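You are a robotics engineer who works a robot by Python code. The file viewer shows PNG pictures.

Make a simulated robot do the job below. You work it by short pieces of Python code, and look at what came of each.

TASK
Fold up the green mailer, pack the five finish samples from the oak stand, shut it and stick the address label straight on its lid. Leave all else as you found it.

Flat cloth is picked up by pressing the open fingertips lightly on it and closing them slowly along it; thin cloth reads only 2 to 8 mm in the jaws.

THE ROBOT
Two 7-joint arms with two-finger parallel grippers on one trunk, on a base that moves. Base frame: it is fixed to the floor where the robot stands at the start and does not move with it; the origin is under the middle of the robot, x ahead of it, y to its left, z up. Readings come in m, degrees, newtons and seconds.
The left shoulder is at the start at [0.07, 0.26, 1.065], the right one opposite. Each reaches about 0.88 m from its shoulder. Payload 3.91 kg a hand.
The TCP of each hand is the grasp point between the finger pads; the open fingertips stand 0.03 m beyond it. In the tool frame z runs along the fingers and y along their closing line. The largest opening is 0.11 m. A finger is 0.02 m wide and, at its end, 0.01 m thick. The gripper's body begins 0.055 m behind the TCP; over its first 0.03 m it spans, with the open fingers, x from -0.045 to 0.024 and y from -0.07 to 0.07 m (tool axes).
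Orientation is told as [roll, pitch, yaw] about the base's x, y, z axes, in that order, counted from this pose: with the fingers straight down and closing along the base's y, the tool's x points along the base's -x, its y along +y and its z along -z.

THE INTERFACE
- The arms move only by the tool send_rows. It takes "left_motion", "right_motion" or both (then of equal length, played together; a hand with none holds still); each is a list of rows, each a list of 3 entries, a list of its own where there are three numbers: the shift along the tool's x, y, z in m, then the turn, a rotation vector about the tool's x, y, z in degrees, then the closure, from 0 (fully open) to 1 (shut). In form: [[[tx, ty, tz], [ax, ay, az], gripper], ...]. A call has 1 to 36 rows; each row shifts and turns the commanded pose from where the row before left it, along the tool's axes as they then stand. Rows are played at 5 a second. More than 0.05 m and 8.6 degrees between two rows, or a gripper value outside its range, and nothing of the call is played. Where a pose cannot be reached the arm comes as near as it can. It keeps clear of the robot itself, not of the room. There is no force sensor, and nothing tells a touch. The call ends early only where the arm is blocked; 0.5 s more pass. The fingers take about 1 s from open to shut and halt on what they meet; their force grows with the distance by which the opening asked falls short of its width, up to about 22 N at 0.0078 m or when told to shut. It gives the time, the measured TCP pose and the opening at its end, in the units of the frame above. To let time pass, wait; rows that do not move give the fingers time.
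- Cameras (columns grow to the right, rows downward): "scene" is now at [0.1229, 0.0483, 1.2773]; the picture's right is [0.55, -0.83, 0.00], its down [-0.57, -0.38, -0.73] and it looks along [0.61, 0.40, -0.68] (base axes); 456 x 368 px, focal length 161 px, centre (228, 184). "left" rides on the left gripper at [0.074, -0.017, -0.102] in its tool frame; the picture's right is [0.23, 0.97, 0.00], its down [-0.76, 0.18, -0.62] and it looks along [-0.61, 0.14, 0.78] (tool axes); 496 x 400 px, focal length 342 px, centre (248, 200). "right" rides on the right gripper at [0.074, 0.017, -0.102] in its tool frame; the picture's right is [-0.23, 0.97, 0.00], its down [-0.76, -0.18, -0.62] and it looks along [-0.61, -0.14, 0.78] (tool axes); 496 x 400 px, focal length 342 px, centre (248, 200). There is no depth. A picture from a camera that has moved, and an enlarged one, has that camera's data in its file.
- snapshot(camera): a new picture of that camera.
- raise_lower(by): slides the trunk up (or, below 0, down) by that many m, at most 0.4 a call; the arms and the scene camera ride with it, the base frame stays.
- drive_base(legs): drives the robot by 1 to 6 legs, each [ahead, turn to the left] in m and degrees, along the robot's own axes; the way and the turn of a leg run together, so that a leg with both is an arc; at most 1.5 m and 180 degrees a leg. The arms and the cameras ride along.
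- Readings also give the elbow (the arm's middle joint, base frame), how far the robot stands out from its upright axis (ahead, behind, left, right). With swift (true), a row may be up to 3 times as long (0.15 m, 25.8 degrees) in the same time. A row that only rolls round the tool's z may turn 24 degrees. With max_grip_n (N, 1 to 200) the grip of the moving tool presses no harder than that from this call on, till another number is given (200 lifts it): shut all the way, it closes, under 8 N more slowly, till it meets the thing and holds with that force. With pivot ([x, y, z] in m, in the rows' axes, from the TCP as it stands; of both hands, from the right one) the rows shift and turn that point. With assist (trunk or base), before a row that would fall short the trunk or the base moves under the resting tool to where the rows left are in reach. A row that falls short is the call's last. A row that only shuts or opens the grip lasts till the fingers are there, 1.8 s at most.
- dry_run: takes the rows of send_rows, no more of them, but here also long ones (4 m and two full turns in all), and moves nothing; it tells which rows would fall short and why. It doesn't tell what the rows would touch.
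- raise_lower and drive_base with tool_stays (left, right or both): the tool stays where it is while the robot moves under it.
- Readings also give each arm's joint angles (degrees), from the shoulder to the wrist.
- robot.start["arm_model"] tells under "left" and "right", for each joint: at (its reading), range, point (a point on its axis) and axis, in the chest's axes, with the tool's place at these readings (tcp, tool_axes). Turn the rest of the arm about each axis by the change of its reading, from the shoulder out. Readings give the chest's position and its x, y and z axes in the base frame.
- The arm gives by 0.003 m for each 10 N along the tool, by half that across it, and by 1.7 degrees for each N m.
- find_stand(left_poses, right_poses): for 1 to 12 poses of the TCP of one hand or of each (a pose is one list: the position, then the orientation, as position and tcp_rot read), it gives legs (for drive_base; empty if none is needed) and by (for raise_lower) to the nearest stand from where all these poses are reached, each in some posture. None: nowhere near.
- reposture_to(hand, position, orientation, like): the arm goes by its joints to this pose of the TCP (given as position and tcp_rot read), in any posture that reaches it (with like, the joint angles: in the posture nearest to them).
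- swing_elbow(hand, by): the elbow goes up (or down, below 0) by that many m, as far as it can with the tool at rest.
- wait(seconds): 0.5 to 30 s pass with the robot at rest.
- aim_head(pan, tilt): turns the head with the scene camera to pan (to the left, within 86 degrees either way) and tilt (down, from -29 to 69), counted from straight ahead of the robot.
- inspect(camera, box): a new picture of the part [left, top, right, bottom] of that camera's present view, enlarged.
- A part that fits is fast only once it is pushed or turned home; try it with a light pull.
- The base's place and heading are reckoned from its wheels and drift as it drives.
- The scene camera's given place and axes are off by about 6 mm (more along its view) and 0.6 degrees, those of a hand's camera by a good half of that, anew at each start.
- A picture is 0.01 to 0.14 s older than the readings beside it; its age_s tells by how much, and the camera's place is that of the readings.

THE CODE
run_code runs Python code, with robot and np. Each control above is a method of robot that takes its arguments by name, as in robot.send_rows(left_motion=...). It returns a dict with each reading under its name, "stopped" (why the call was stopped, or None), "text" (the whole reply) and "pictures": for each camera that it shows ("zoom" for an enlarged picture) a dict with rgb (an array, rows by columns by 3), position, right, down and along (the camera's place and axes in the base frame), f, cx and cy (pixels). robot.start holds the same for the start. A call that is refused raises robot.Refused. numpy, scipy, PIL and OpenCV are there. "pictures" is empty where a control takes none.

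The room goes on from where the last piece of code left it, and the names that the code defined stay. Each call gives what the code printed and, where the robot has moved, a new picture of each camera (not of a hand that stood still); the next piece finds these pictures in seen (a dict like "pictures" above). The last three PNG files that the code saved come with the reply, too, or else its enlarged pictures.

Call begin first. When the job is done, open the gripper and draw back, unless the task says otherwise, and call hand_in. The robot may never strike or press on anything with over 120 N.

Request:
begin()

```text
The code runs in /workdir/runs/start0.
time_s: 0.0
left_position: [0.5523, 0.2601, 1.0167]
left_tcp_rot: [0.0, 0.1, 0.0]
left_gripper_width: 0.1101
left_joint angles: [129.0, 26.1, -117.4, 87.9, -83.6, 34.7, 145.2]
left_elbow: [0.3505, 0.4008, 1.2745]
right_position: [0.4504, 0.0791, 1.0756]
right_tcp_rot: [0.0, -0.1, 0.1]
right_gripper_width: 0.1098
right_joint angles: [143.1, -13.6, -114.9, 79.7, -59.2, 57.2, -172.1]
right_elbow: [0.2954, -0.1457, 1.3491]
trunk travel left (down, up): [-0.575, 0.365]
robot x, y, heading: [0.0037, -0.0026, -0.1]
stands out: [0.607, 0.284, 0.483, 0.329]
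chest position: [0.0002, 0.001, 1.0652]
chest axes: [[1.0, 0.0, -0.0002], [0.0, 1.0, -0.0002], [0.0002, 0.0002, 1.0]]
head pan, tilt: [33.5, 42.9]
at 0 s; pictures: scene, right, left
```

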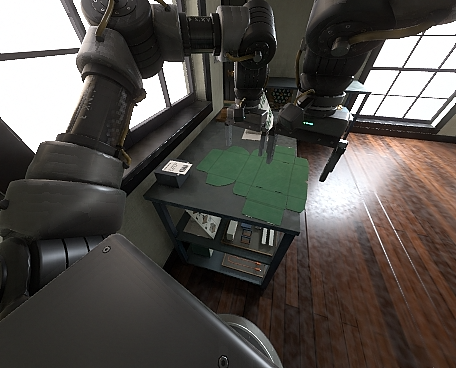

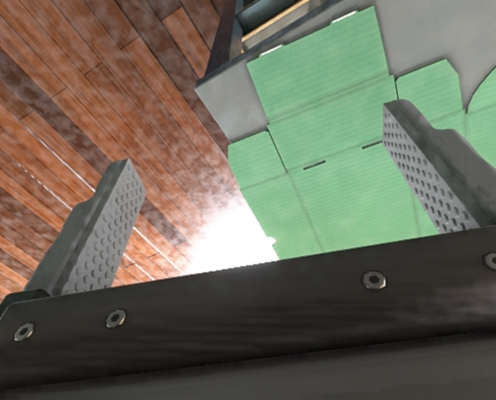

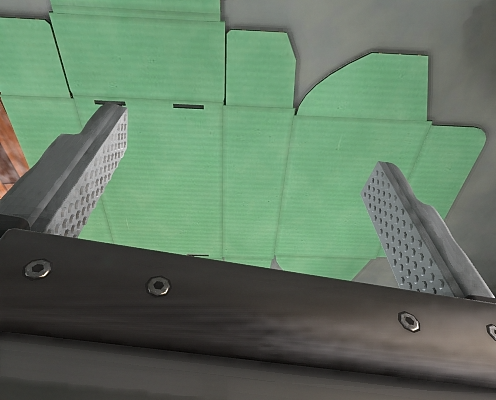

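```python
import json
print(robot.start.keys())
print(robot.start['arm_model'])
for k,v in robot.start['pictures'].items():
    print(k,{a:b for a,b in v.items() if a!='rgb'})
r=robot.inspect(camera='scene',box=[130,90,330,250])
print(r['text'])
print(r['pictures']['zoom']['rgb'].shape)
```

```text
dict_keys(['stopped', 'text', 'time_s', 'left_position', 'left_tcp_rot', 'left_gripper_width', 'left_joint angles', 'left_elbow', 'right_position', 'right_tcp_rot', 'right_gripper_width', 'right_joint angles', 'right_elbow', 'trunk travel left (down, up)', 'robot x, y, heading', 'stands out', 'chest position', 'chest axes', 'head pan, tilt', 'pictures', 'arm_model'])
{'left': {'at': [128.95, 26.08, -117.41, 87.86, -83.65, 34.68, 145.23], 'range': [[-66.0, 170.0], [-23.0, 147.0], [-147.0, 147.0], [2.0, 144.0], [-84.0, 84.0], [-115.0, 115.0], [-172.0, 172.0]], 'point': [[0.0698, 0.1876, 0.0001], [0.0698, 0.26, 0.0001], [0.1491, 0.3099, 0.0643], [0.3525, 0.4016, 0.2104], [0.517, 0.235, 0.2068], [0.5532, 0.2602, 0.143], [0.5531, 0.2602, 0.088]], 'axis': [[0.0, -1.0, -0.0002], [-0.6288, -0.0001, 0.7775], [-0.6983, -0.4396, -0.5649], [0.4009, 0.4136, -0.8175], [-0.6758, -0.469, -0.5687], [-0.5704, 0.8213, 0.0004], [0.0006, -0.0001, 1.0]], 'slides': [False, False, False, False, False, False, False], 'tcp': [0.5531, 0.2602, -0.047], 'tool_axes': [[-1.0, -0.0003, 0.0006], [-0.0003, 1.0, 0.0001], [-0.0006, 0.0001, -1.0]]}, 'right': {'at': [143.12, -13.63, -114.87, 79.73, -59.17, 57.19, -172.1], 'range': [[-66.0, 170.0], [-23.0, 147.0], [-147.0, 147.0], [2.0, 144.0], [-84.0, 84.0], [-115.0, 115.0], [-172.0, 172.0]], 'point': [[0.0698, -0.188, 0.0001], [0.0698, -0.2603, 0.0], [0.136, -0.2336, 0.0883], [0.2969, -0.1439, 0.2811], [0.3852, 0.0695, 0.2427], [0.4498, 0.0785, 0.2007], [0.4498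, 0.0785, 0.1457]], 'axis': [[0.0, -1.0, -0.0002], [0.8, 0.0001, -0.6], [0.5831, 0.2355, 0.7775], [-0.7853, 0.4087, 0.4651], [0.5366, 0.0746, 0.8405], [-0.1373, 0.9905, -0.0002], [0.0002, -0.0002, -1.0]], 'slides': [False, False, False, False, False, False, False], 'tcp': [0.4498, 0.0784, 0.0107], 'tool_axes': [[-1.0, 0.0001, -0.0002], [0.0001, 1.0, -0.0002], [0.0002, -0.0002, -1.0]]}}
scene {'position': array([0.1229, 0.0483, 1.2773]), 'right': array([ 0.552 , -0.8338,  0.    ]), 'down': array([-0.568 , -0.3761, -0.732 ]), 'along': array([ 0.6104,  0.4041, -0.6813]), 'f': 160.8, 'cx': 228.0, 'cy': 184.0, 'age_s': 0.104}
right {'position': array([0.3765, 0.0965, 1.1779]), 'right': array([ 0.2279,  0.9737, -0.0013]), 'down': array([ 0.7621, -0.1775,  0.6226]), 'along': array([ 0.606 , -0.1429, -0.7826]), 'f': 342.0, 'cx': 248.0, 'cy': 200.0, 'age_s': 0.123}
left {'position': array([0.4788, 0.2432, 1.1184]), 'right': array([-0.2278,  0.9737,  0.0014]), 'down': array([0.7627, 0.1774, 0.6219]), 'along': array([ 0.6053,  0.1427, -0.7831]), 'f': 342.0, 'cx': 248.0, 'cy': 200.0, 'age_s': 0.106}
2.28 times; it has an f, cx and cy of its own
(368, 456, 3)
at 0 s; pictures: 002_zoom.png
```

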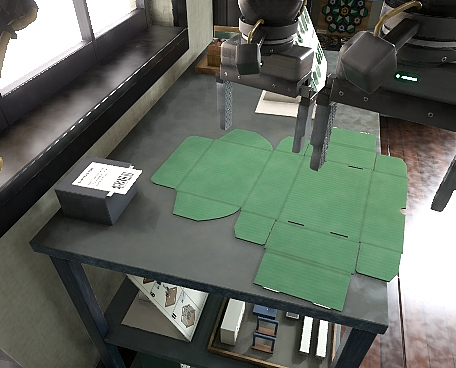

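```python
from PIL import Image
def save(p,name,s=1):
    im=Image.fromarray(np.asarray(p['rgb']).astype(np.uint8))
    if s!=1: im=im.resize((int(im.width*s),int(im.height*s)),Image.LANCZOS)
    im.save(name)
a=robot.inspect(camera='scene',box=[200,80,300,160])['pictures']['zoom']; save(a,'a.png',2)
b=robot.inspect(camera='scene',box=[165,195,285,290])['pictures']['zoom']; save(b,'b.png',2)
c=robot.inspect(camera='scene',box=[145,145,215,200])['pictures']['zoom']; save(c,'c.png',2)
```

```text
at 0 s; pictures: a.png, b.png, c.png
```

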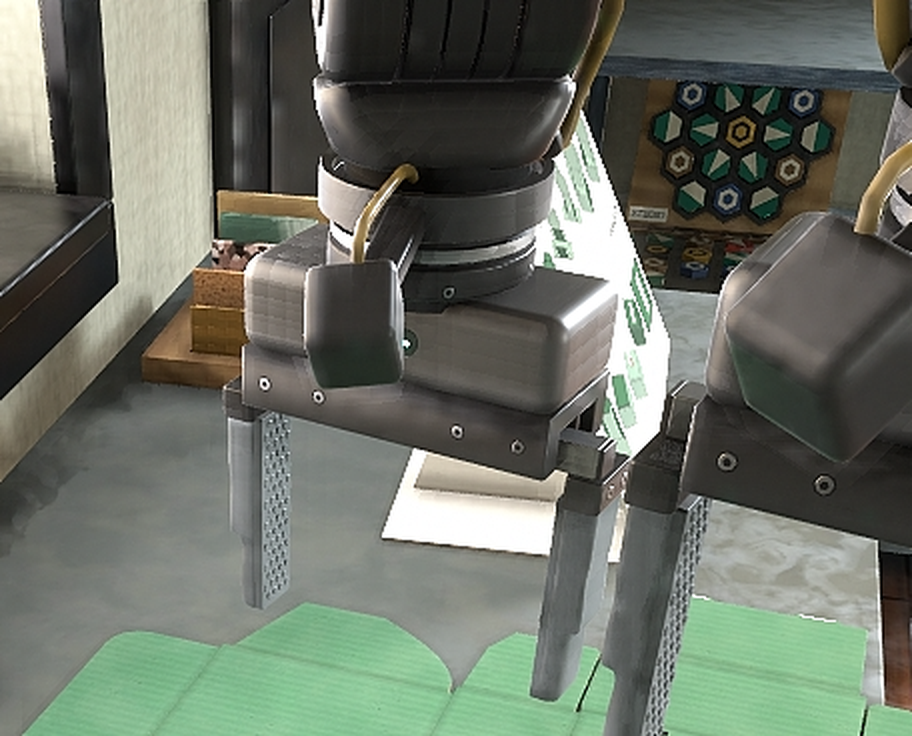

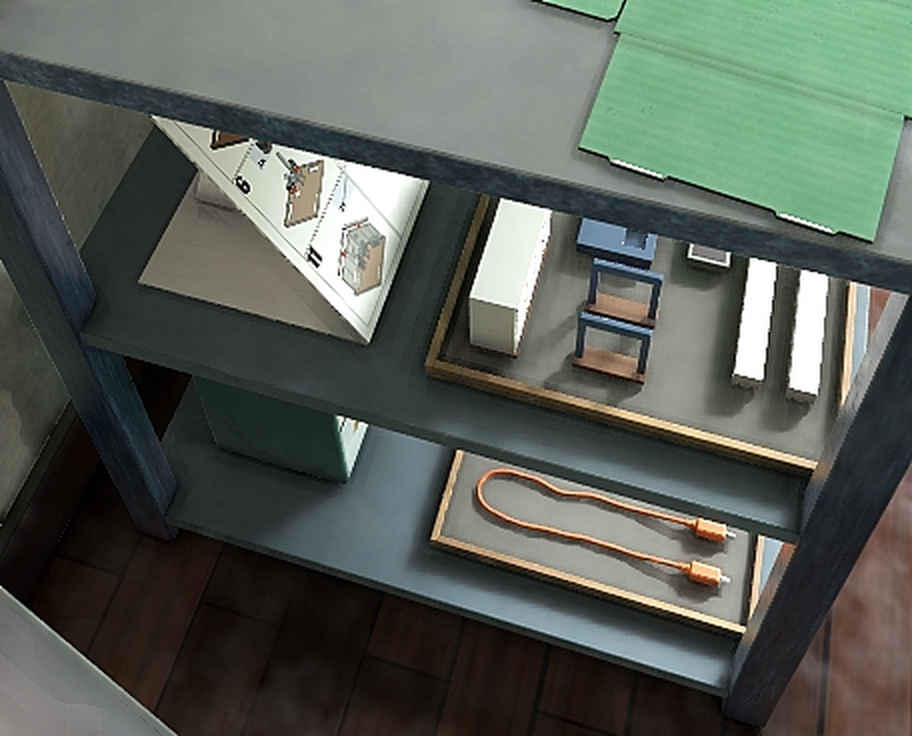

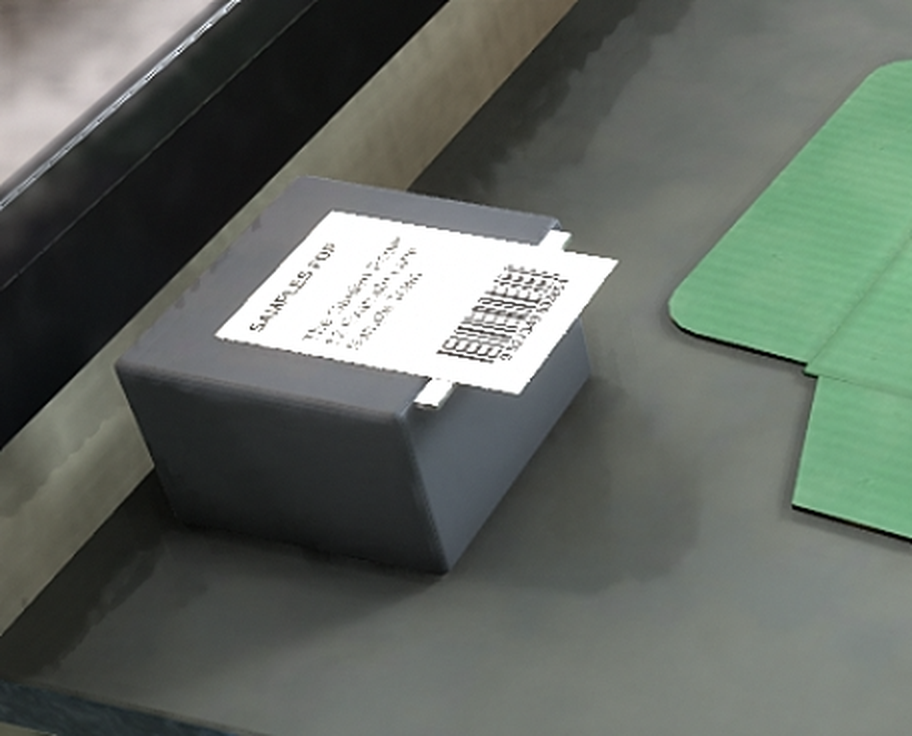

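```python
src = r'''
import numpy as np
from scipy.spatial.transform import Rotation as Rot, Slerp
from PIL import Image, ImageDraw
R0=np.diag([-1.,1,-1])
def rpy2R(r): return Rot.from_euler('xyz',r,degrees=True).as_matrix()@R0
def R2rpy(R): return Rot.from_matrix(R@R0).as_euler('xyz',degrees=True)
def unit(v):
    v=np.array(v,float); return v/np.linalg.norm(v)
def ray(p,u,v):
    d=np.array(p['along'])+np.array(p['right'])*(u-p['cx'])/p['f']+np.array(p['down'])*(v-p['cy'])/p['f']
    return np.array(p['position']),unit(d)
def onz(p,u,v,z):
    o,d=ray(p,u,v); return o+d*(z-o[2])/d[2]
def onplane(p,u,v,P0,n):
    o,d=ray(p,u,v); n=np.array(n,float); return o+d*((np.array(P0)-o)@n)/(d@n)
def proj(p,X):
    d=np.array(X,float)-np.array(p['position']); z=d@np.array(p['along'])
    return np.array([p['cx']+p['f']*(d@np.array(p['right']))/z,p['cy']+p['f']*(d@np.array(p['down']))/z])
def tri(obs):
    A=np.zeros((3,3));b=np.zeros(3)
    rs=[ray(*o) for o in obs]
    for o,d in rs:
        M=np.eye(3)-np.outer(d,d);A+=M;b+=M@o
    X=np.linalg.solve(A,b)
    return X,[round(float(np.linalg.norm(np.cross(X-o,d))),4) for o,d in rs]
def save(p,name,s=1):
    im=Image.fromarray(np.asarray(p['rgb']).astype(np.uint8))
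    if s!=1: im=im.resize((int(im.width*s),int(im.height*s)),Image.LANCZOS)
    im.save(name)
'''
exec(src)
np.set_printoptions(precision=4,suppress=True)
S=robot.start['pictures']
save(S['left'],'l.png',2); save(S['right'],'r.png',2)
print(tri([(S['left'],110,102.5),(S['right'],314,165)]))
print(tri([(S['left'],188,106),(S['right'],374,145)]))
print(tri([(S['left'],227,31),(S['right'],398,76)]))
```

```text
(array([0.662 , 0.1285, 0.7536]), [0.001, 0.001])
(array([0.6452, 0.2134, 0.7571]), [0.0015, 0.0015])
(array([0.5585, 0.2424, 0.7538]), [0.0015, 0.0015])
at 0 s; pictures: l.png, r.png
```

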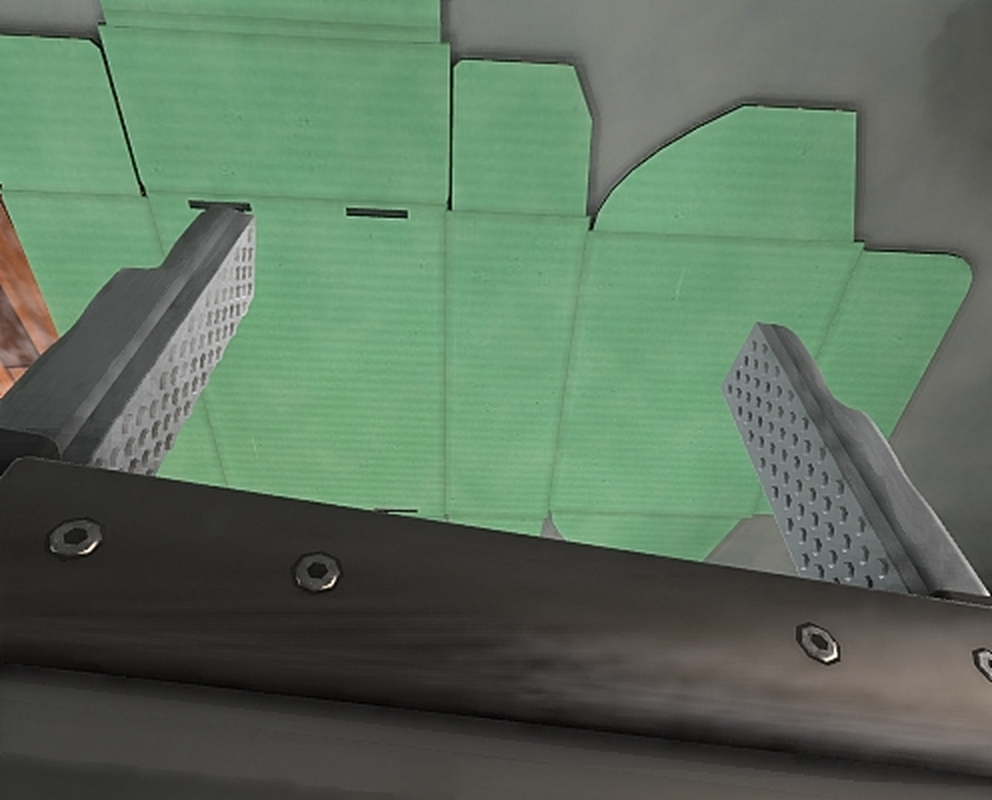

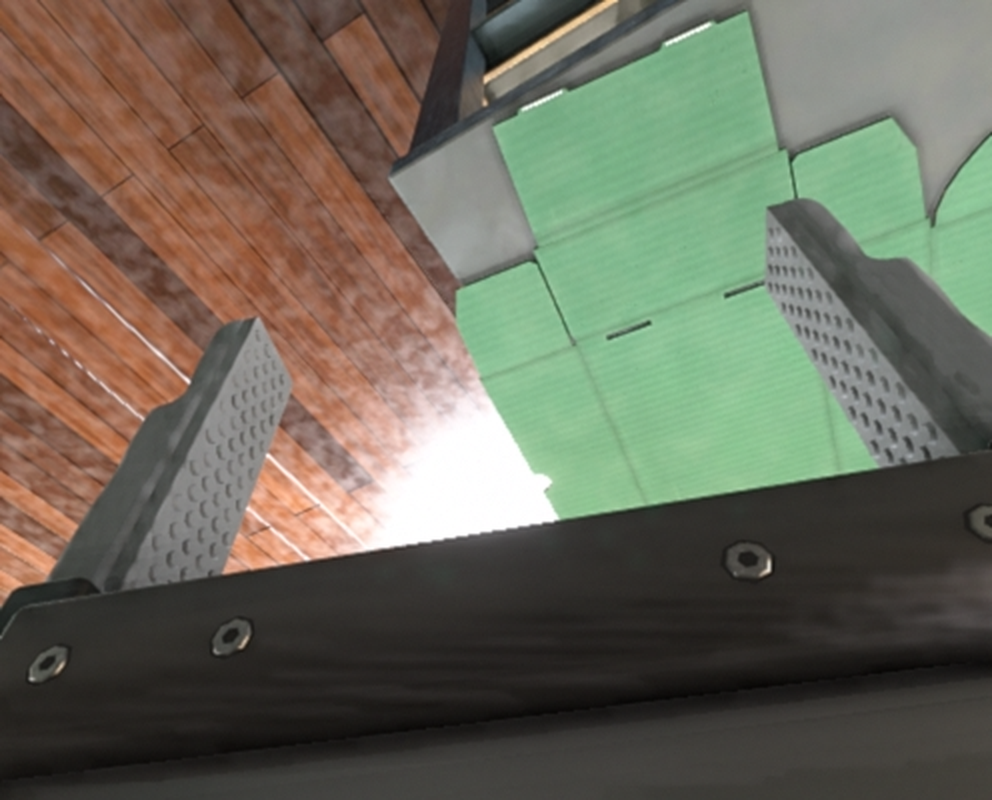

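```python
src2 = r'''
ST={}
def upd(r):
    for k,v in r.items():
        if k not in('pictures','text'): ST[k]=v
    return r
def meas(h): return np.array(ST[h+'_position']),rpy2R(ST[h+'_tcp_rot'])
def ortho(p,z,xr,yr,res=0.001):
    import cv2
    xs=np.arange(xr[1],xr[0],-res); ys=np.arange(yr[1],yr[0],-res)
    X,Y=np.meshgrid(xs,ys,indexing='ij')
    D=np.stack([X,Y,np.full_like(X,z)],-1)-np.array(p['position'])
    zz=D@np.array(p['along']); zz=np.where(zz>1e-3,zz,1e-3)
    U=p['cx']+p['f']*(D@np.array(p['right']))/zz; V=p['cy']+p['f']*(D@np.array(p['down']))/zz
    return cv2.remap(np.asarray(p['rgb']).astype(np.uint8),(U-0.5).astype(np.float32),(V-0.5).astype(np.float32),cv2.INTER_CUBIC)
def gridimg(a,xr,yr,res,step=0.1):
    im=Image.fromarray(a); d=ImageDraw.Draw(im)
    for x in np.arange(np.ceil(xr[0]/step)*step,xr[1],step):
        v=(xr[1]-x)/res; d.line([(0,v),(im.width,v)],fill=(255,255,0),width=1); d.text((2,v),'%.2f'%x,fill=(255,0,0))
    for y in np.arange(np.ceil(yr[0]/step)*step,yr[1],step):
        u=(yr[1]-y)/res; d.line([(u,0),(u,im.height)],fill=(255,255,0),width=1); d.text((u,2),'%.2f'%y,fill=(255,0,0))
    return im
'''
exec(src2)
upd(robot.start)
ims=[]
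for pan,tilt in [(80,30),(0,30),(-60,30)]:
    r=upd(robot.aim_head(pan=pan,tilt=tilt))
    p=r['pictures'].get('scene') or robot.snapshot(camera='scene')['pictures']['scene']
    ims.append(np.asarray(p['rgb']))
Image.fromarray(np.hstack(ims).astype(np.uint8)).save('a.png')
print(r['text'])
xr=(0.3,1.6);yr=(-0.2,1.0)
gridimg(ortho(S['scene'],0.753,xr,yr,0.0015),xr,yr,0.0015).save('b.png')
```

```text
time_s: 5.2
left_position: [0.5523, 0.2601, 1.0167]
left_tcp_rot: [0.0, 0.1, 0.0]
left_gripper_width: 0.1101
left_joint angles: [129.0, 26.1, -117.4, 87.9, -83.6, 34.7, 145.2]
left_elbow: [0.3505, 0.4008, 1.2745]
right_position: [0.4504, 0.0791, 1.0756]
right_tcp_rot: [0.0, -0.1, 0.1]
right_gripper_width: 0.1098
right_joint angles: [143.1, -13.6, -114.9, 79.7, -59.2, 57.2, -172.1]
right_elbow: [0.2954, -0.1457, 1.3491]
trunk travel left (down, up): [-0.575, 0.365]
robot x, y, heading: [0.0037, -0.0026, -0.1]
stands out: [0.607, 0.284, 0.483, 0.329]
chest position: [0.0002, 0.001, 1.0652]
chest axes: [[1.0, 0.0, -0.0002], [0.0, 1.0, -0.0002], [0.0002, 0.0002, 1.0]]
head pan, tilt: [-60.1, 30.0]
at 5 s; pictures: scene, a.png, b.png
```

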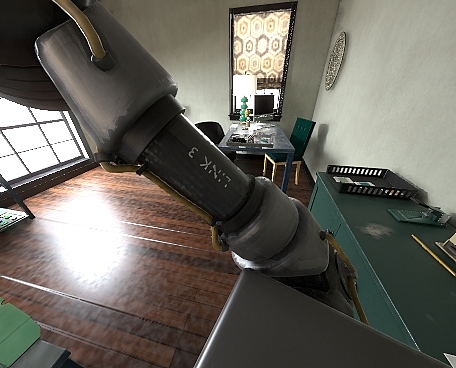

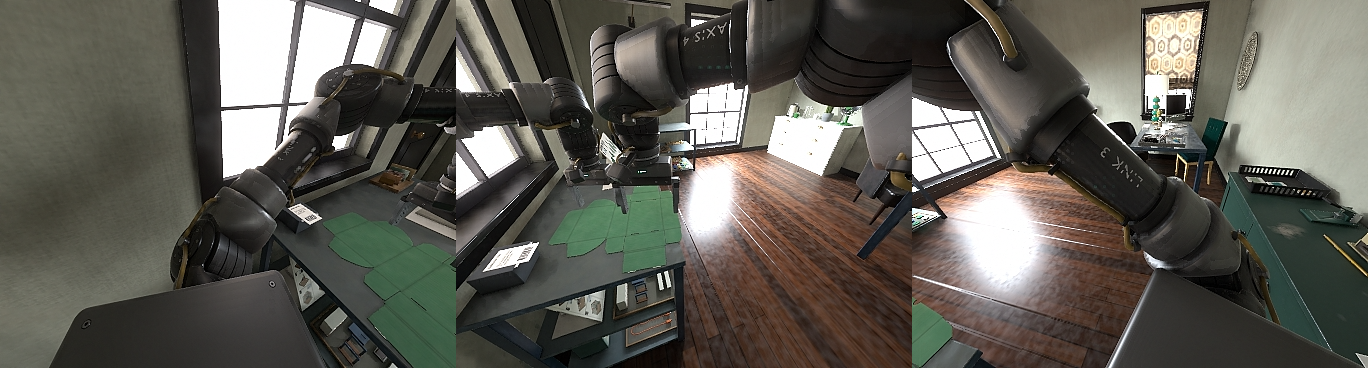

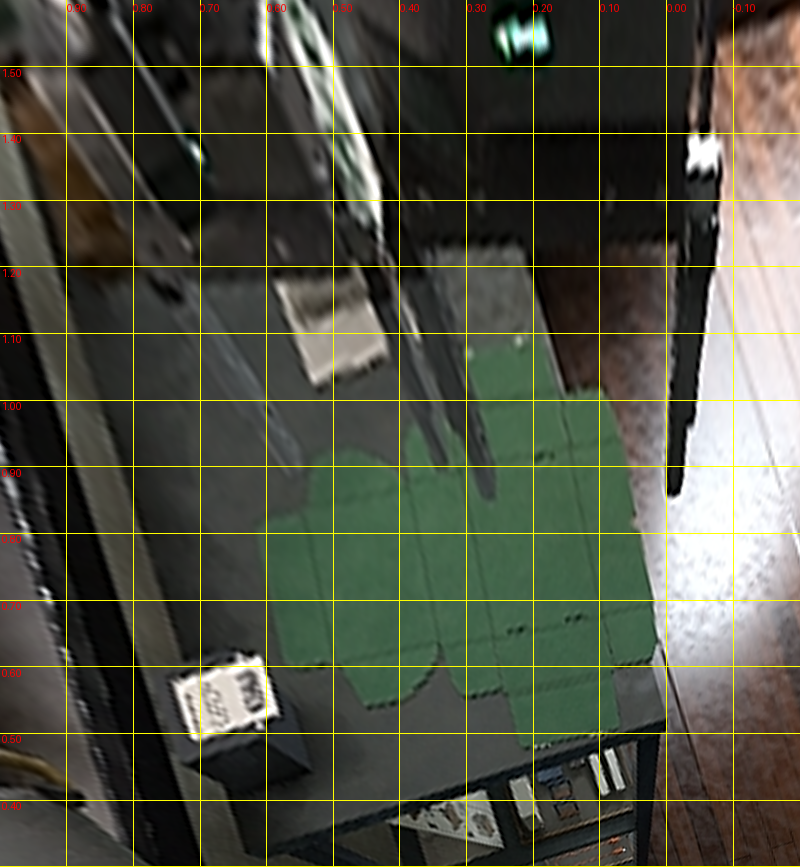

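```python
ims=[];P=[]
for pan,tilt in [(-86,45),(-25,55),(-20,25)]:
    r=upd(robot.aim_head(pan=pan,tilt=tilt))
    p=r['pictures'].get('scene') or robot.snapshot(camera='scene')['pictures']['scene']
    ims.append(np.asarray(p['rgb']));P.append(p)
Image.fromarray(np.hstack(ims).astype(np.uint8)).save('a.png')
xr=(-1,2.5);yr=(-2,1.0)
gridimg(ortho(P[1],0.0,xr,yr,0.004),xr,yr,0.004,0.5).save('b.png')
gridimg(ortho(P[0],0.0,xr,yr,0.004),xr,yr,0.004,0.5).save('c.png')
```

```text
at 10 s; pictures: scene, a.png, b.png, c.png
```

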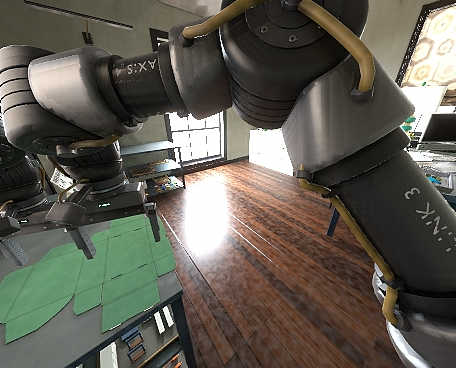

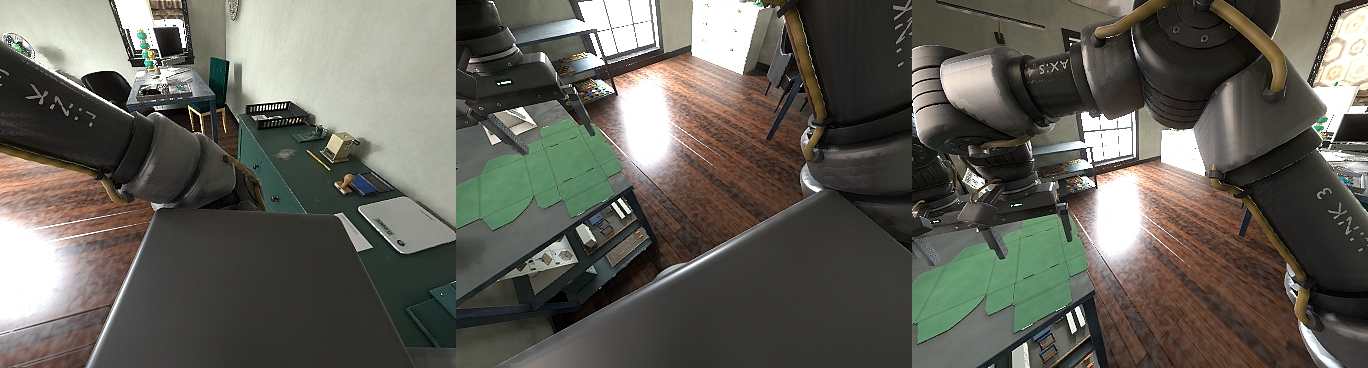

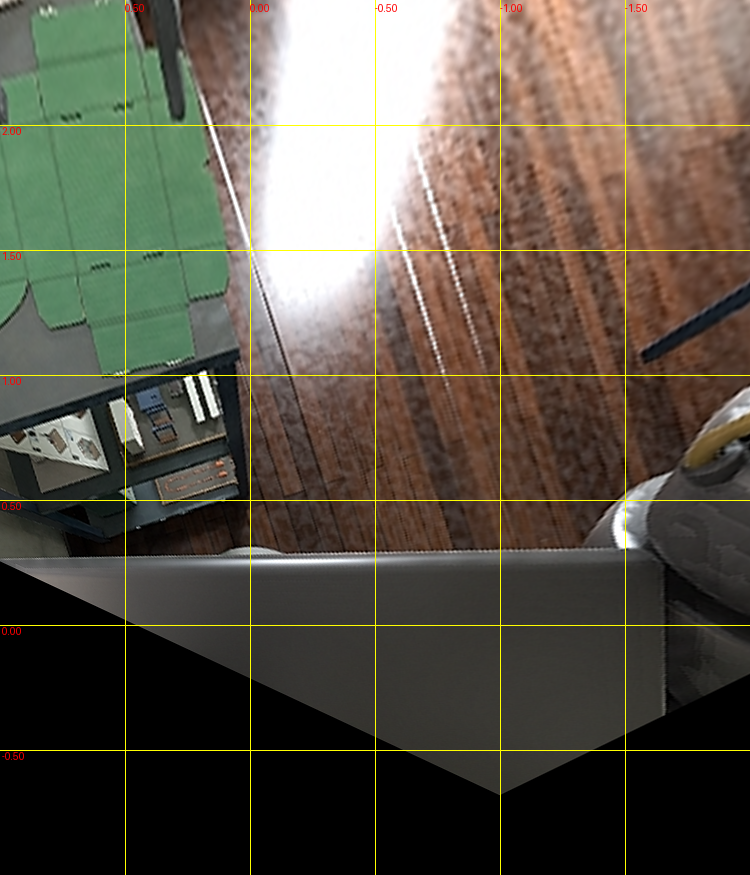

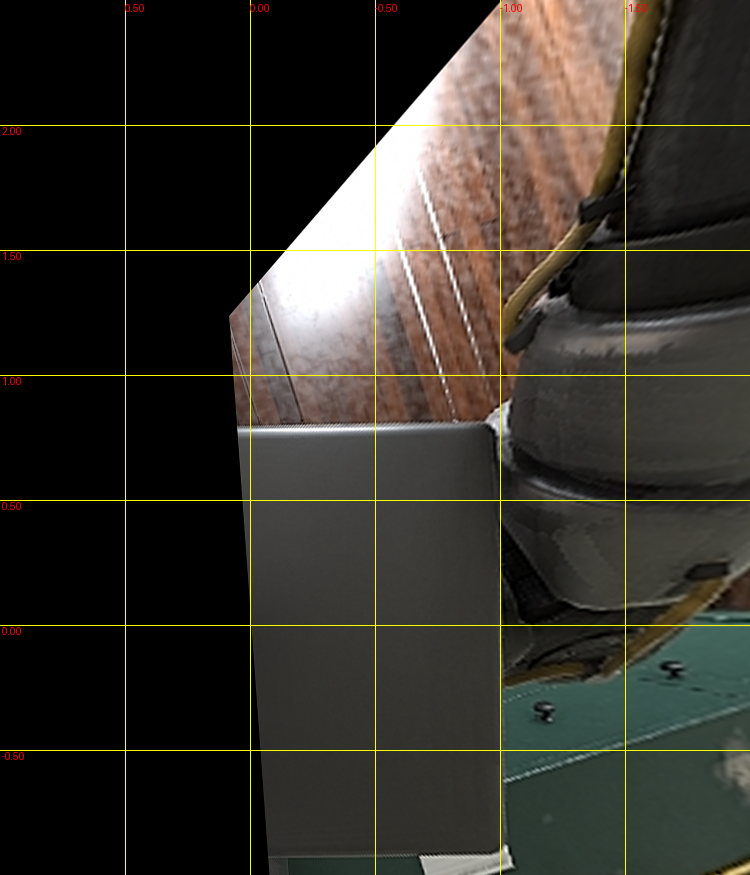

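```python
r=upd(robot.drive_base(legs=[[0,-68],[0.7,0]]))
print(r['text'])
```

```text
time_s: 16.4
left_position: [0.7298, -1.0471, 1.0173]
left_tcp_rot: [0.0, 0.0, -66.8]
left_gripper_width: 0.1101
left_joint angles: [128.9, 26.1, -117.3, 87.9, -83.7, 34.6, 145.2]
left_elbow: [0.7812, -0.8084, 1.2772]
right_position: [0.5228, -1.0221, 1.0754]
right_tcp_rot: [0.1, 0.0, -66.9]
right_gripper_width: 0.1098
right_joint angles: [143.1, -13.7, -114.9, 79.7, -59.1, 57.2, -172.1]
right_elbow: [0.2619, -0.9728, 1.3481]
trunk travel left (down, up): [-0.575, 0.365]
robot x, y, heading: [0.2717, -0.6426, -66.8]
stands out: [0.606, 0.284, 0.483, 0.329]
chest position: [0.2733, -0.6407, 1.0651]
chest axes: [[0.3945, -0.9189, 0.0009], [0.9189, 0.3945, -0.0001], [-0.0002, 0.0009, 1.0]]
head pan, tilt: [-20.1, 25.0]
at 16 s; pictures: scene, right, left
```

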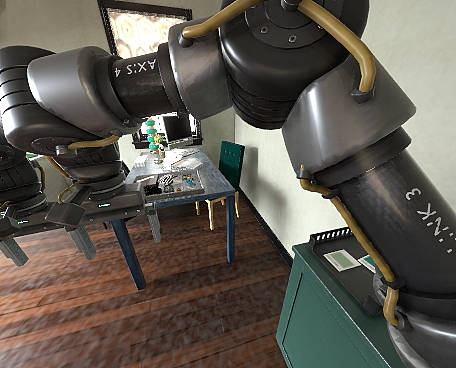

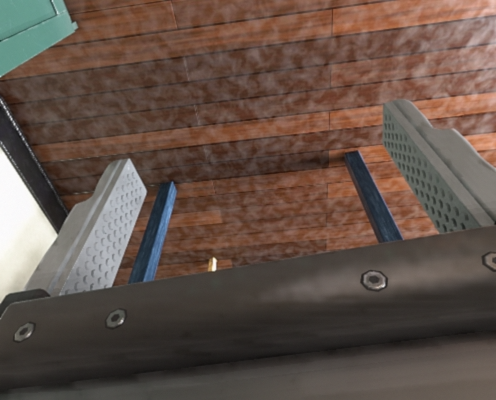

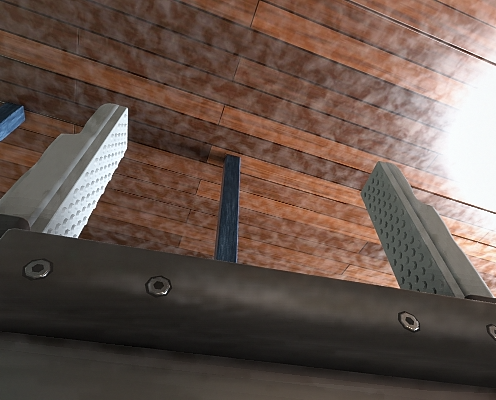

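```python
r=upd(robot.drive_base(legs=[[0,76.5],[0.71,0]]))
print(r['text'])
r=upd(robot.aim_head(pan=75,tilt=35))
```

```text
time_s: 23.7
left_position: [1.4669, -0.1536, 1.018]
left_tcp_rot: [0.0, 0.0, 10.7]
left_gripper_width: 0.1101
left_joint angles: [128.8, 26.1, -117.3, 87.8, -83.8, 34.6, 145.2]
left_elbow: [1.2471, -0.0529, 1.2779]
right_position: [1.3981, -0.3492, 1.0757]
right_tcp_rot: [0.0, 0.0, 10.7]
right_gripper_width: 0.1098
right_joint angles: [143.2, -13.7, -114.9, 79.7, -59.1, 57.2, -172.0]
right_elbow: [1.2903, -0.6, 1.3482]
trunk travel left (down, up): [-0.575, 0.365]
robot x, y, heading: [0.9734, -0.5116, 10.7]
stands out: [0.606, 0.284, 0.483, 0.329]
chest position: [0.9711, -0.5107, 1.0636]
chest axes: [[0.9828, 0.1849, 0.001], [-0.1849, 0.9828, -0.0001], [-0.0009, -0.0001, 1.0]]
head pan, tilt: [-20.1, 25.0]
at 26 s; pictures: scene, right, left
```

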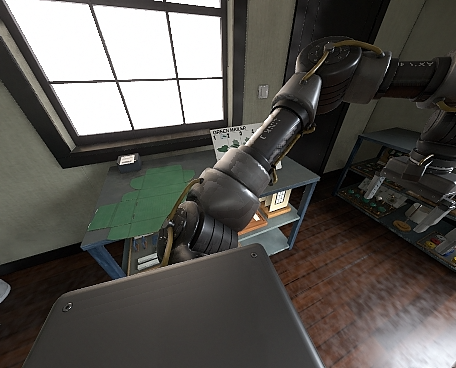

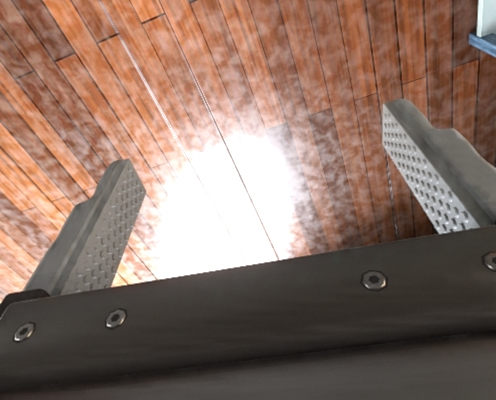

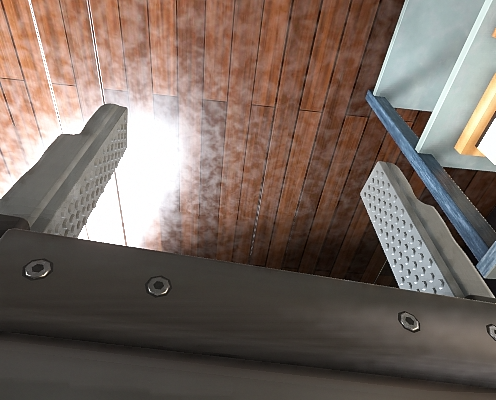

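```python
src3 = r'''
AM=robot.start['arm_model']
def chest():
    return np.array(ST['chest position']),np.array(ST['chest axes']).T
def fk_c(h,q):
    m=AM[h]; R=np.eye(3); t=np.zeros(3); pts=[];axs=[]
    for i in range(7):
        p=np.array(m['point'][i]); a=unit(m['axis'][i])
        pts.append(R@p+t); axs.append(R@a)
        Ri=Rot.from_rotvec(a*np.radians(q[i]-m['at'][i])).as_matrix()
        t=t+R@(p-Ri@p); R=R@Ri
    return R@np.array(m['tcp'])+t, R@np.array(m['tool_axes']).T, np.array(pts),np.array(axs)
def fk(h,q):
    c,C=chest(); p,R,pts,axs=fk_c(h,q); return c+C@p,C@R,c+pts@C.T
CMD={};GR={'left':0.,'right':0.}
def sync(h=None):
    for k in ([h] if h else ['left','right']): CMD[k]=meas(k)
def rob2w(p):
    x,y,a=ST['robot x, y, heading']; Rz=Rot.from_euler('z',a,degrees=True).as_matrix()
    return np.array([x,y,0])+Rz@np.array(p,float)
'''
exec(src3)
for h in ['left','right']:
    p,R,pts=fk(h,ST[h+'_joint angles']); print(p,meas(h)[0],R2rpy(R),pts[3])
print(np.array(ST['chest axes']))
```

```text
[ 1.4664 -0.1529  1.016 ] [ 1.4662 -0.1523  1.0177] [ 0.0286  0.1256 10.7477] [ 1.2436 -0.0511  1.2734]
[ 1.3984 -0.3505  1.0748] [ 1.399  -0.3504  1.0757] [-0.036  -0.0861 10.6307] [ 1.289  -0.5973  1.3452]
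[[ 0.9827  0.1852 -0.0002]
 [-0.1852  0.9827 -0.0002]
 [ 0.0001  0.0002  1.    ]]
at 26 s; pictures: none, as the robot has not moved
```

```python
src4 = r'''
def seg(a,b,n=None,step=0.03,rstep=7.0):
    (p0,Ra,g0),(p1,Rb,g1)=a,b
    rv=Rot.from_matrix(Ra.T@Rb).as_rotvec()
    m=max(1,int(np.ceil(np.linalg.norm(p1-p0)/step-1e-6)),int(np.ceil(np.degrees(np.linalg.norm(rv))/rstep-1e-6)))
    n=max(n or 1,m)
    return [(p0+(p1-p0)*k/n,Ra@Rot.from_rotvec(rv*k/n).as_matrix(),g0+(g1-g0)*k/n) for k in range(1,n+1)]
def cur(h): return (CMD[h][0].copy(),CMD[h][1].copy(),GR[h])
def traj(h,wps,step=0.03,rstep=7.0,start=None):
    a=start or cur(h); out=[]
    for w in wps:
        w=list(w)+[None]*(4-len(w))
        b=(a[0] if w[0] is None else np.array(w[0],float), a[1] if w[1] is None else w[1], a[2] if w[2] is None else w[2])
        out+=seg(a,b,w[3],step,rstep); a=b
    return out
def torows(h,T):
    p,R,g=cur(h); rows=[]
    for (q,Q,g) in T:
        rows.append([[float(x) for x in R.T@(q-p)],[float(x) for x in np.degrees(Rot.from_matrix(R.T@Q).as_rotvec())],float(min(1,max(0,g)))]); p,R=q,Q
    return rows
def err(h):
    p,R=meas(h); return p-CMD[h][0], np.degrees(Rot.from_matrix(R@CMD[h][1].T).as_rotvec())
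def play(L=None,Rr=None,quiet=False,**kw):
    D={h:list(T) for h,T in (('left',L),('right',Rr)) if T}
    n=max(len(T) for T in D.values())
    for T in D.values(): T+=[T[-1]]*(n-len(T))
    r=None
    for i in range(0,n,36):
        a={h+'_motion':torows(h,T[i:i+36]) for h,T in D.items()}
        r=upd(robot.send_rows(**a,**kw))
        for h,T in D.items():
            e=T[min(i+35,n-1)]; CMD[h]=(e[0].copy(),e[1].copy()); GR[h]=e[2]
        if r['stopped']:
            print('STOPPED',r['stopped'])
            for h in D: print(h,'err',*err(h)); sync(h)
            break
    if not quiet:
        for h in D:
            e=err(h); print(h,'err mm',np.round(e[0]*1000,1),'deg',np.round(e[1],1),'w',ST[h+'_gripper_width'],'q',ST[h+'_joint angles'])
    return r
def go(h,wps,step=0.03,rstep=7.0,**kw):
    T=traj(h,wps,step,rstep)
    return play(T,None,**kw) if h=='left' else play(None,T,**kw)
def go2(wl,wr,step=0.03,rstep=7.0,**kw):
    return play(traj('left',wl,step,rstep),traj('right',wr,step,rstep),**kw)
def snap(c): return robot.snapshot(camera=c)['pictures'][c]
def zoom(c,box): return robot.inspect(camera=c,box=[int(round(b)) for b in box])['pictures']['zoom']
'''
exec(src4)
sync()
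hd=ST['robot x, y, heading'][2]
r=go2([(rob2w([0.40,0.36,1.08]),rpy2R([0,0,hd-30]))],[(rob2w([0.40,-0.36,1.08]),rpy2R([0,0,hd+30]))])
print(r['text'])
r=upd(robot.drive_base(legs=[[0,104-hd]])); sync()
r=upd(robot.aim_head(pan=0,tilt=35))
print(r['text'])
```

```text
left err mm [ 2.7 -1.2  0.9] deg [-0.2 -0.  -0. ] w 0.1101 q [158.3, 43.2, -132.2, 116.8, -81.2, 44.9, 118.9]
right err mm [-20.2 263.3  -3.4] deg [  0.3  -0.1 -18.1] w 0.1098 q [163.4, 0.2, -146.8, 111.3, -15.4, 53.5, -172.4]
time_s: 27.7
left_position: [1.3021, -0.0848, 1.0809]
left_tcp_rot: [-0.2, -0.1, -19.3]
left_gripper_width: 0.1101
left_joint angles: [158.3, 43.2, -132.2, 116.8, -81.2, 44.9, 118.9]
left_elbow: [1.0753, 0.0196, 1.3287]
right_position: [1.4129, -0.5278, 1.0766]
right_tcp_rot: [0.2, -0.2, 22.6]
right_gripper_width: 0.1098
right_joint angles: [163.4, 0.2, -146.8, 111.3, -15.4, 53.5, -172.4]
right_elbow: [1.2171, -0.7158, 1.4189]
right hand out of reach, approached as far as the arm can: row 7 (row 7: joint 3, 7 at its end (1 is at the shoulder); short by 0.028 m and 2.0 degrees)
left joints allow a turn about the tool's z of: [290.0, -50.0]
right joints allow a turn about the tool's z of: [360.0, 0.0]
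trunk travel left (down, up): [-0.575, 0.365]
robot x, y, heading: [0.9732, -0.5116, 10.7]
stands out: [0.481, 0.284, 0.583, 0.327]
chest position: [0.9713, -0.5112, 1.064]
chest axes: [[0.9827, 0.1851, -0.0005], [-0.1851, 0.9827, -0.0002], [0.0004, 0.0003, 1.0]]
head pan, tilt: [75.0, 35.1]
time_s: 34.2
left_position: [0.5353, -0.1966, 1.0809]
left_tcp_rot: [-0.1, 0.0, 72.9]
left_gripper_width: 0.1101
left_joint angles: [158.1, 43.1, -132.1, 116.7, -81.3, 44.9, 119.0]
left_elbow: [0.4423, -0.4283, 1.3271]
right_position: [0.9738, -0.0706, 1.0768]
right_tcp_rot: [0.1, -0.3, 114.6]
right_gripper_width: 0.1098
right_joint angles: [163.3, 0.2, -146.7, 111.3, -15.6, 53.5, -172.4]
right_elbow: [1.1689, -0.2618, 1.4188]
trunk travel left (down, up): [-0.575, 0.365]
robot x, y, heading: [0.971, -0.5134, 102.7]
stands out: [0.48, 0.284, 0.582, 0.327]
chest position: [0.9709, -0.5113, 1.0641]
chest axes: [[-0.2206, 0.9754, -0.0001], [-0.9754, -0.2206, -0.0001], [-0.0002, 0.0001, 1.0]]
head pan, tilt: [-0.1, 35.1]
at 34 s; pictures: scene, right, left
```

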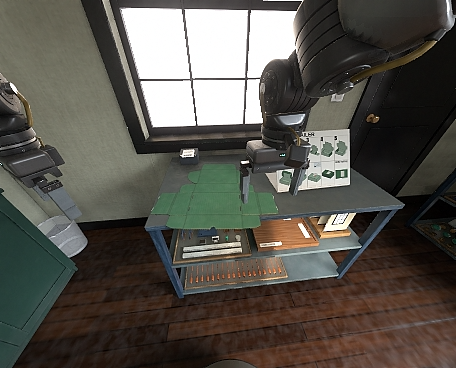

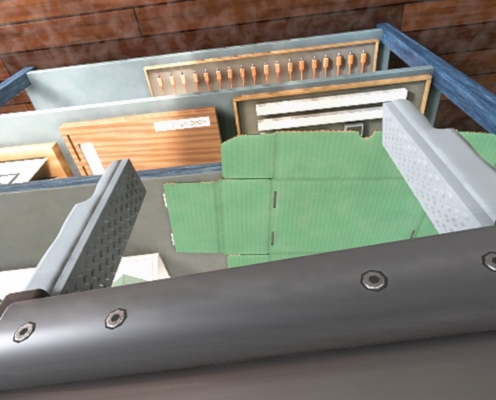

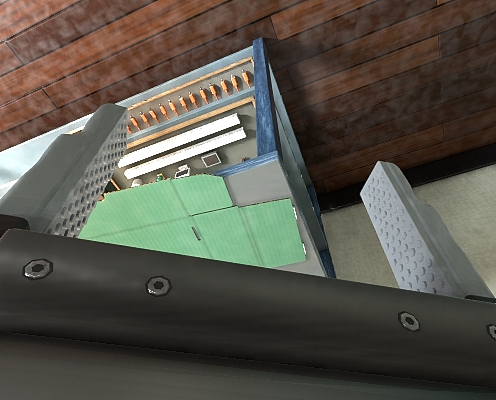

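```python
src4=src4.replace("if r['stopped']:\n            print('STOPPED',r['stopped'])","if r['stopped'] or 'out of reach' in r['text'] or 'short by' in r['text']:\n            print('STOPPED',r['stopped'],[l for l in r['text'].split('\\n') if 'reach' in l or 'short' in l or 'block' in l])")
exec(src4)
hd=ST['robot x, y, heading'][2]
r=upd(robot.reposture_to(hand='right',position=list(rob2w([0.40,-0.40,1.08])),orientation=[0,0,hd+60],like=[158,43,-132,116,-81,45,90])); sync()
print(r['text'])
p=snap('scene');save(p,'a.png',2)
z=zoom('scene',[280,120,365,195]);save(z,'b.png',2)
```

```text
time_s: 39.3
left_position: [0.5354, -0.1965, 1.0809]
left_tcp_rot: [-0.1, 0.1, 72.9]
left_gripper_width: 0.1101
left_joint angles: [158.1, 43.1, -132.1, 116.7, -81.3, 44.9, 119.0]
left_elbow: [0.4412, -0.4278, 1.3275]
right_position: [1.2735, -0.0347, 1.0797]
right_tcp_rot: [0.0, -0.1, 162.5]
right_gripper_width: 0.1098
right_joint angles: [163.5, 44.9, -141.4, 115.1, -81.3, 44.5, 81.1]
right_elbow: [1.4345, -0.2303, 1.3277]
trunk travel left (down, up): [-0.575, 0.365]
robot x, y, heading: [0.971, -0.5134, 102.7]
stands out: [0.463, 0.284, 0.582, 0.597]
chest position: [0.9709, -0.5112, 1.0643]
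chest axes: [[-0.2206, 0.9754, -0.0002], [-0.9754, -0.2206, -0.0001], [-0.0001, 0.0002, 1.0]]
head pan, tilt: [-0.1, 35.1]
at 39 s; pictures: scene, right, a.png, b.png
```

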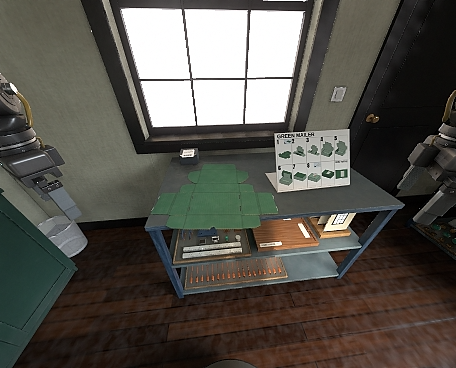

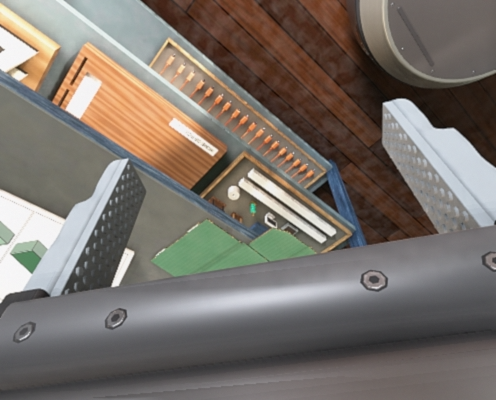

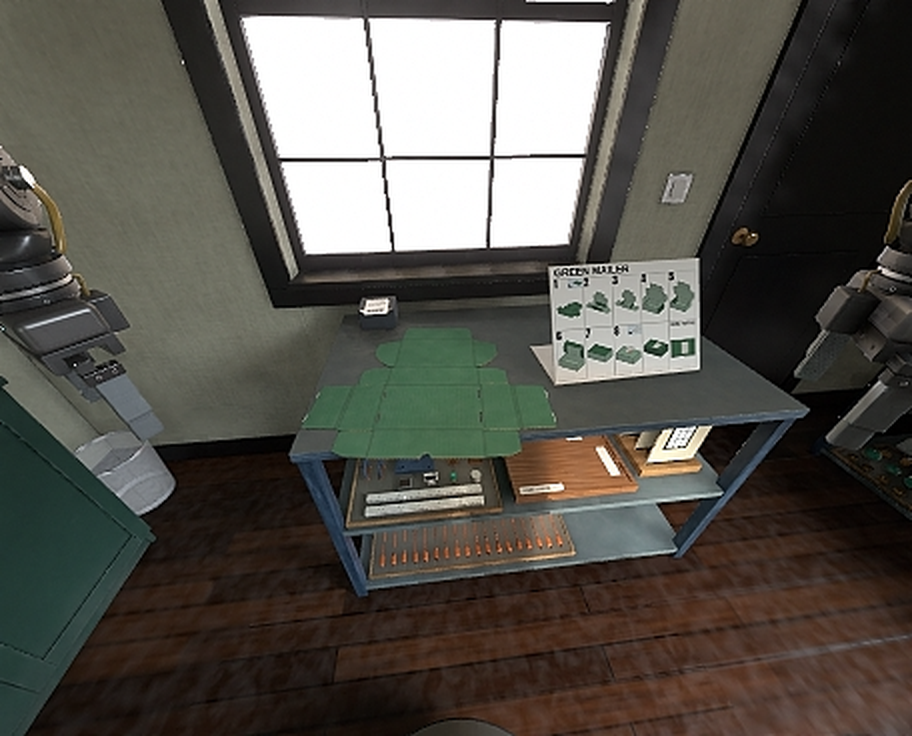

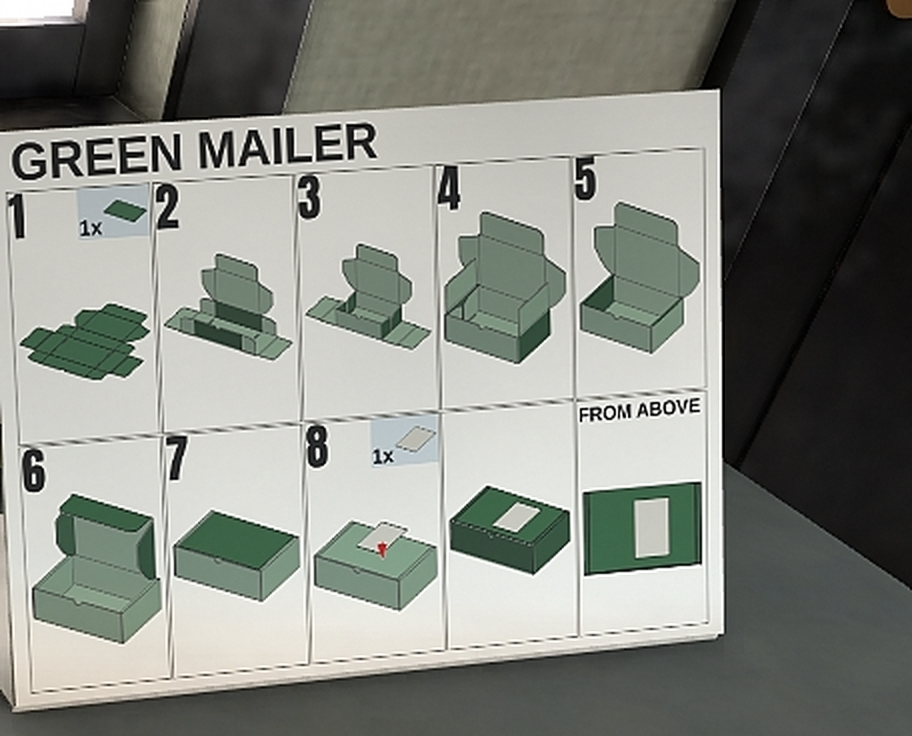

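```python
z=zoom('scene',[278,133,322,168]);save(z,'a.png',2)
z=zoom('scene',[312,130,352,163]);save(z,'b.png',2)
z=zoom('scene',[278,156,352,192]);save(z,'c.png',2.5)
```

```text
at 39 s; pictures: a.png, b.png, c.png
```

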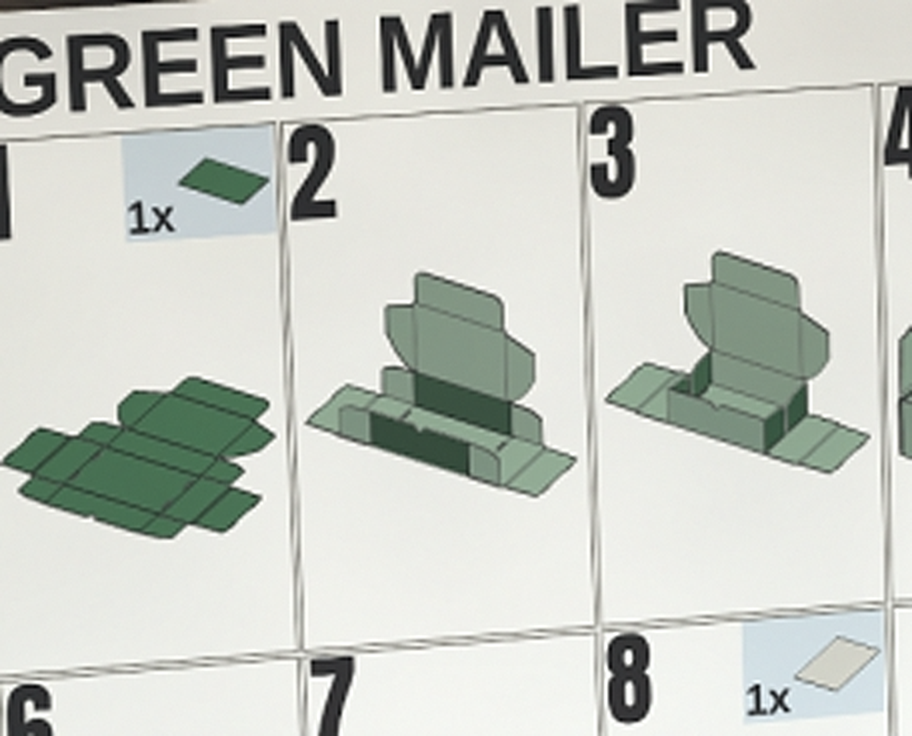

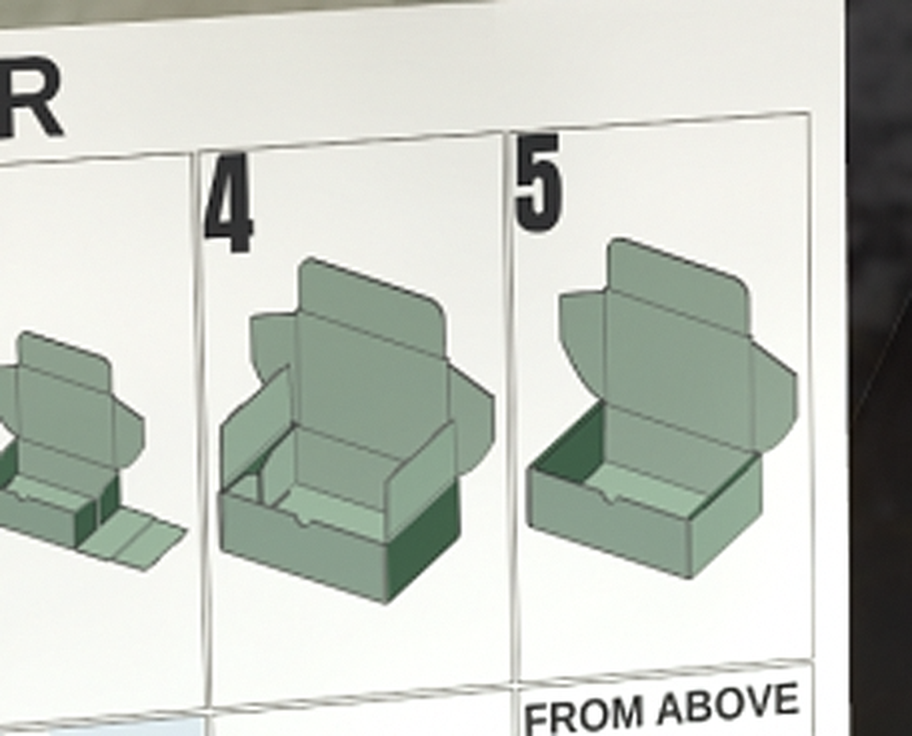

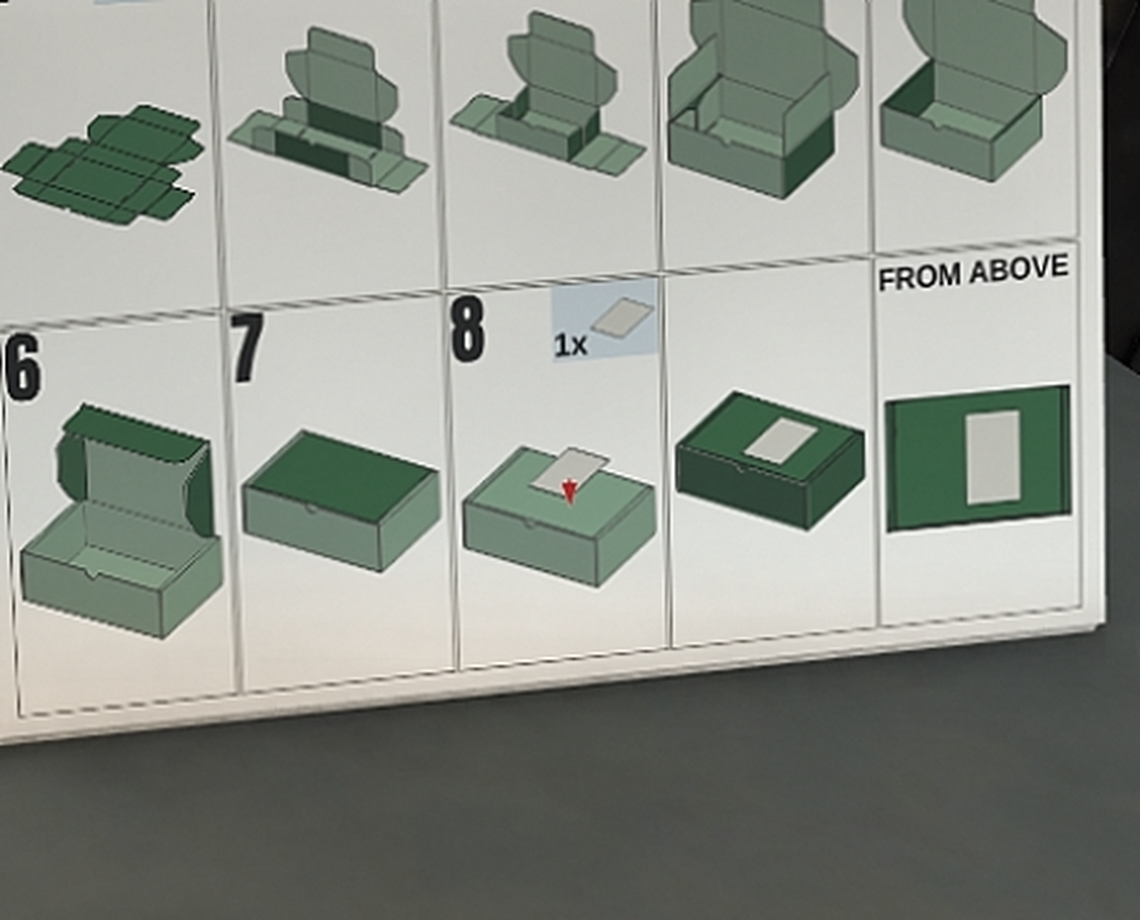

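```python
src5=r'''
def orthoF(p,O,A,z,xr,yr,res):
    # O origin, A axes (columns) of a frame; top view with X up and Y left
    q=dict(p); q['position']=A.T@(np.array(p['position'])-O)
    for k in('right','down','along'): q[k]=A.T@np.array(p[k])
    return ortho(q,z,xr,yr,res)
def RZ(a): return Rot.from_euler('z',a,degrees=True).as_matrix()
def RX(a): return Rot.from_euler('x',a,degrees=True).as_matrix()
def RY(a): return Rot.from_euler('y',a,degrees=True).as_matrix()
'''
exec(src5)
z=zoom('scene',[140,135,300,250]);save(z,'a.png',2)
x,y,hd=ST['robot x, y, heading']
xr=(0.45,1.35);yr=(-0.7,0.5)
gridimg(orthoF(z,np.array([x,y,0]),RZ(hd),0.753,xr,yr,0.001),xr,yr,0.001).save('b.png')
```

```text
at 39 s; pictures: a.png, b.png
```

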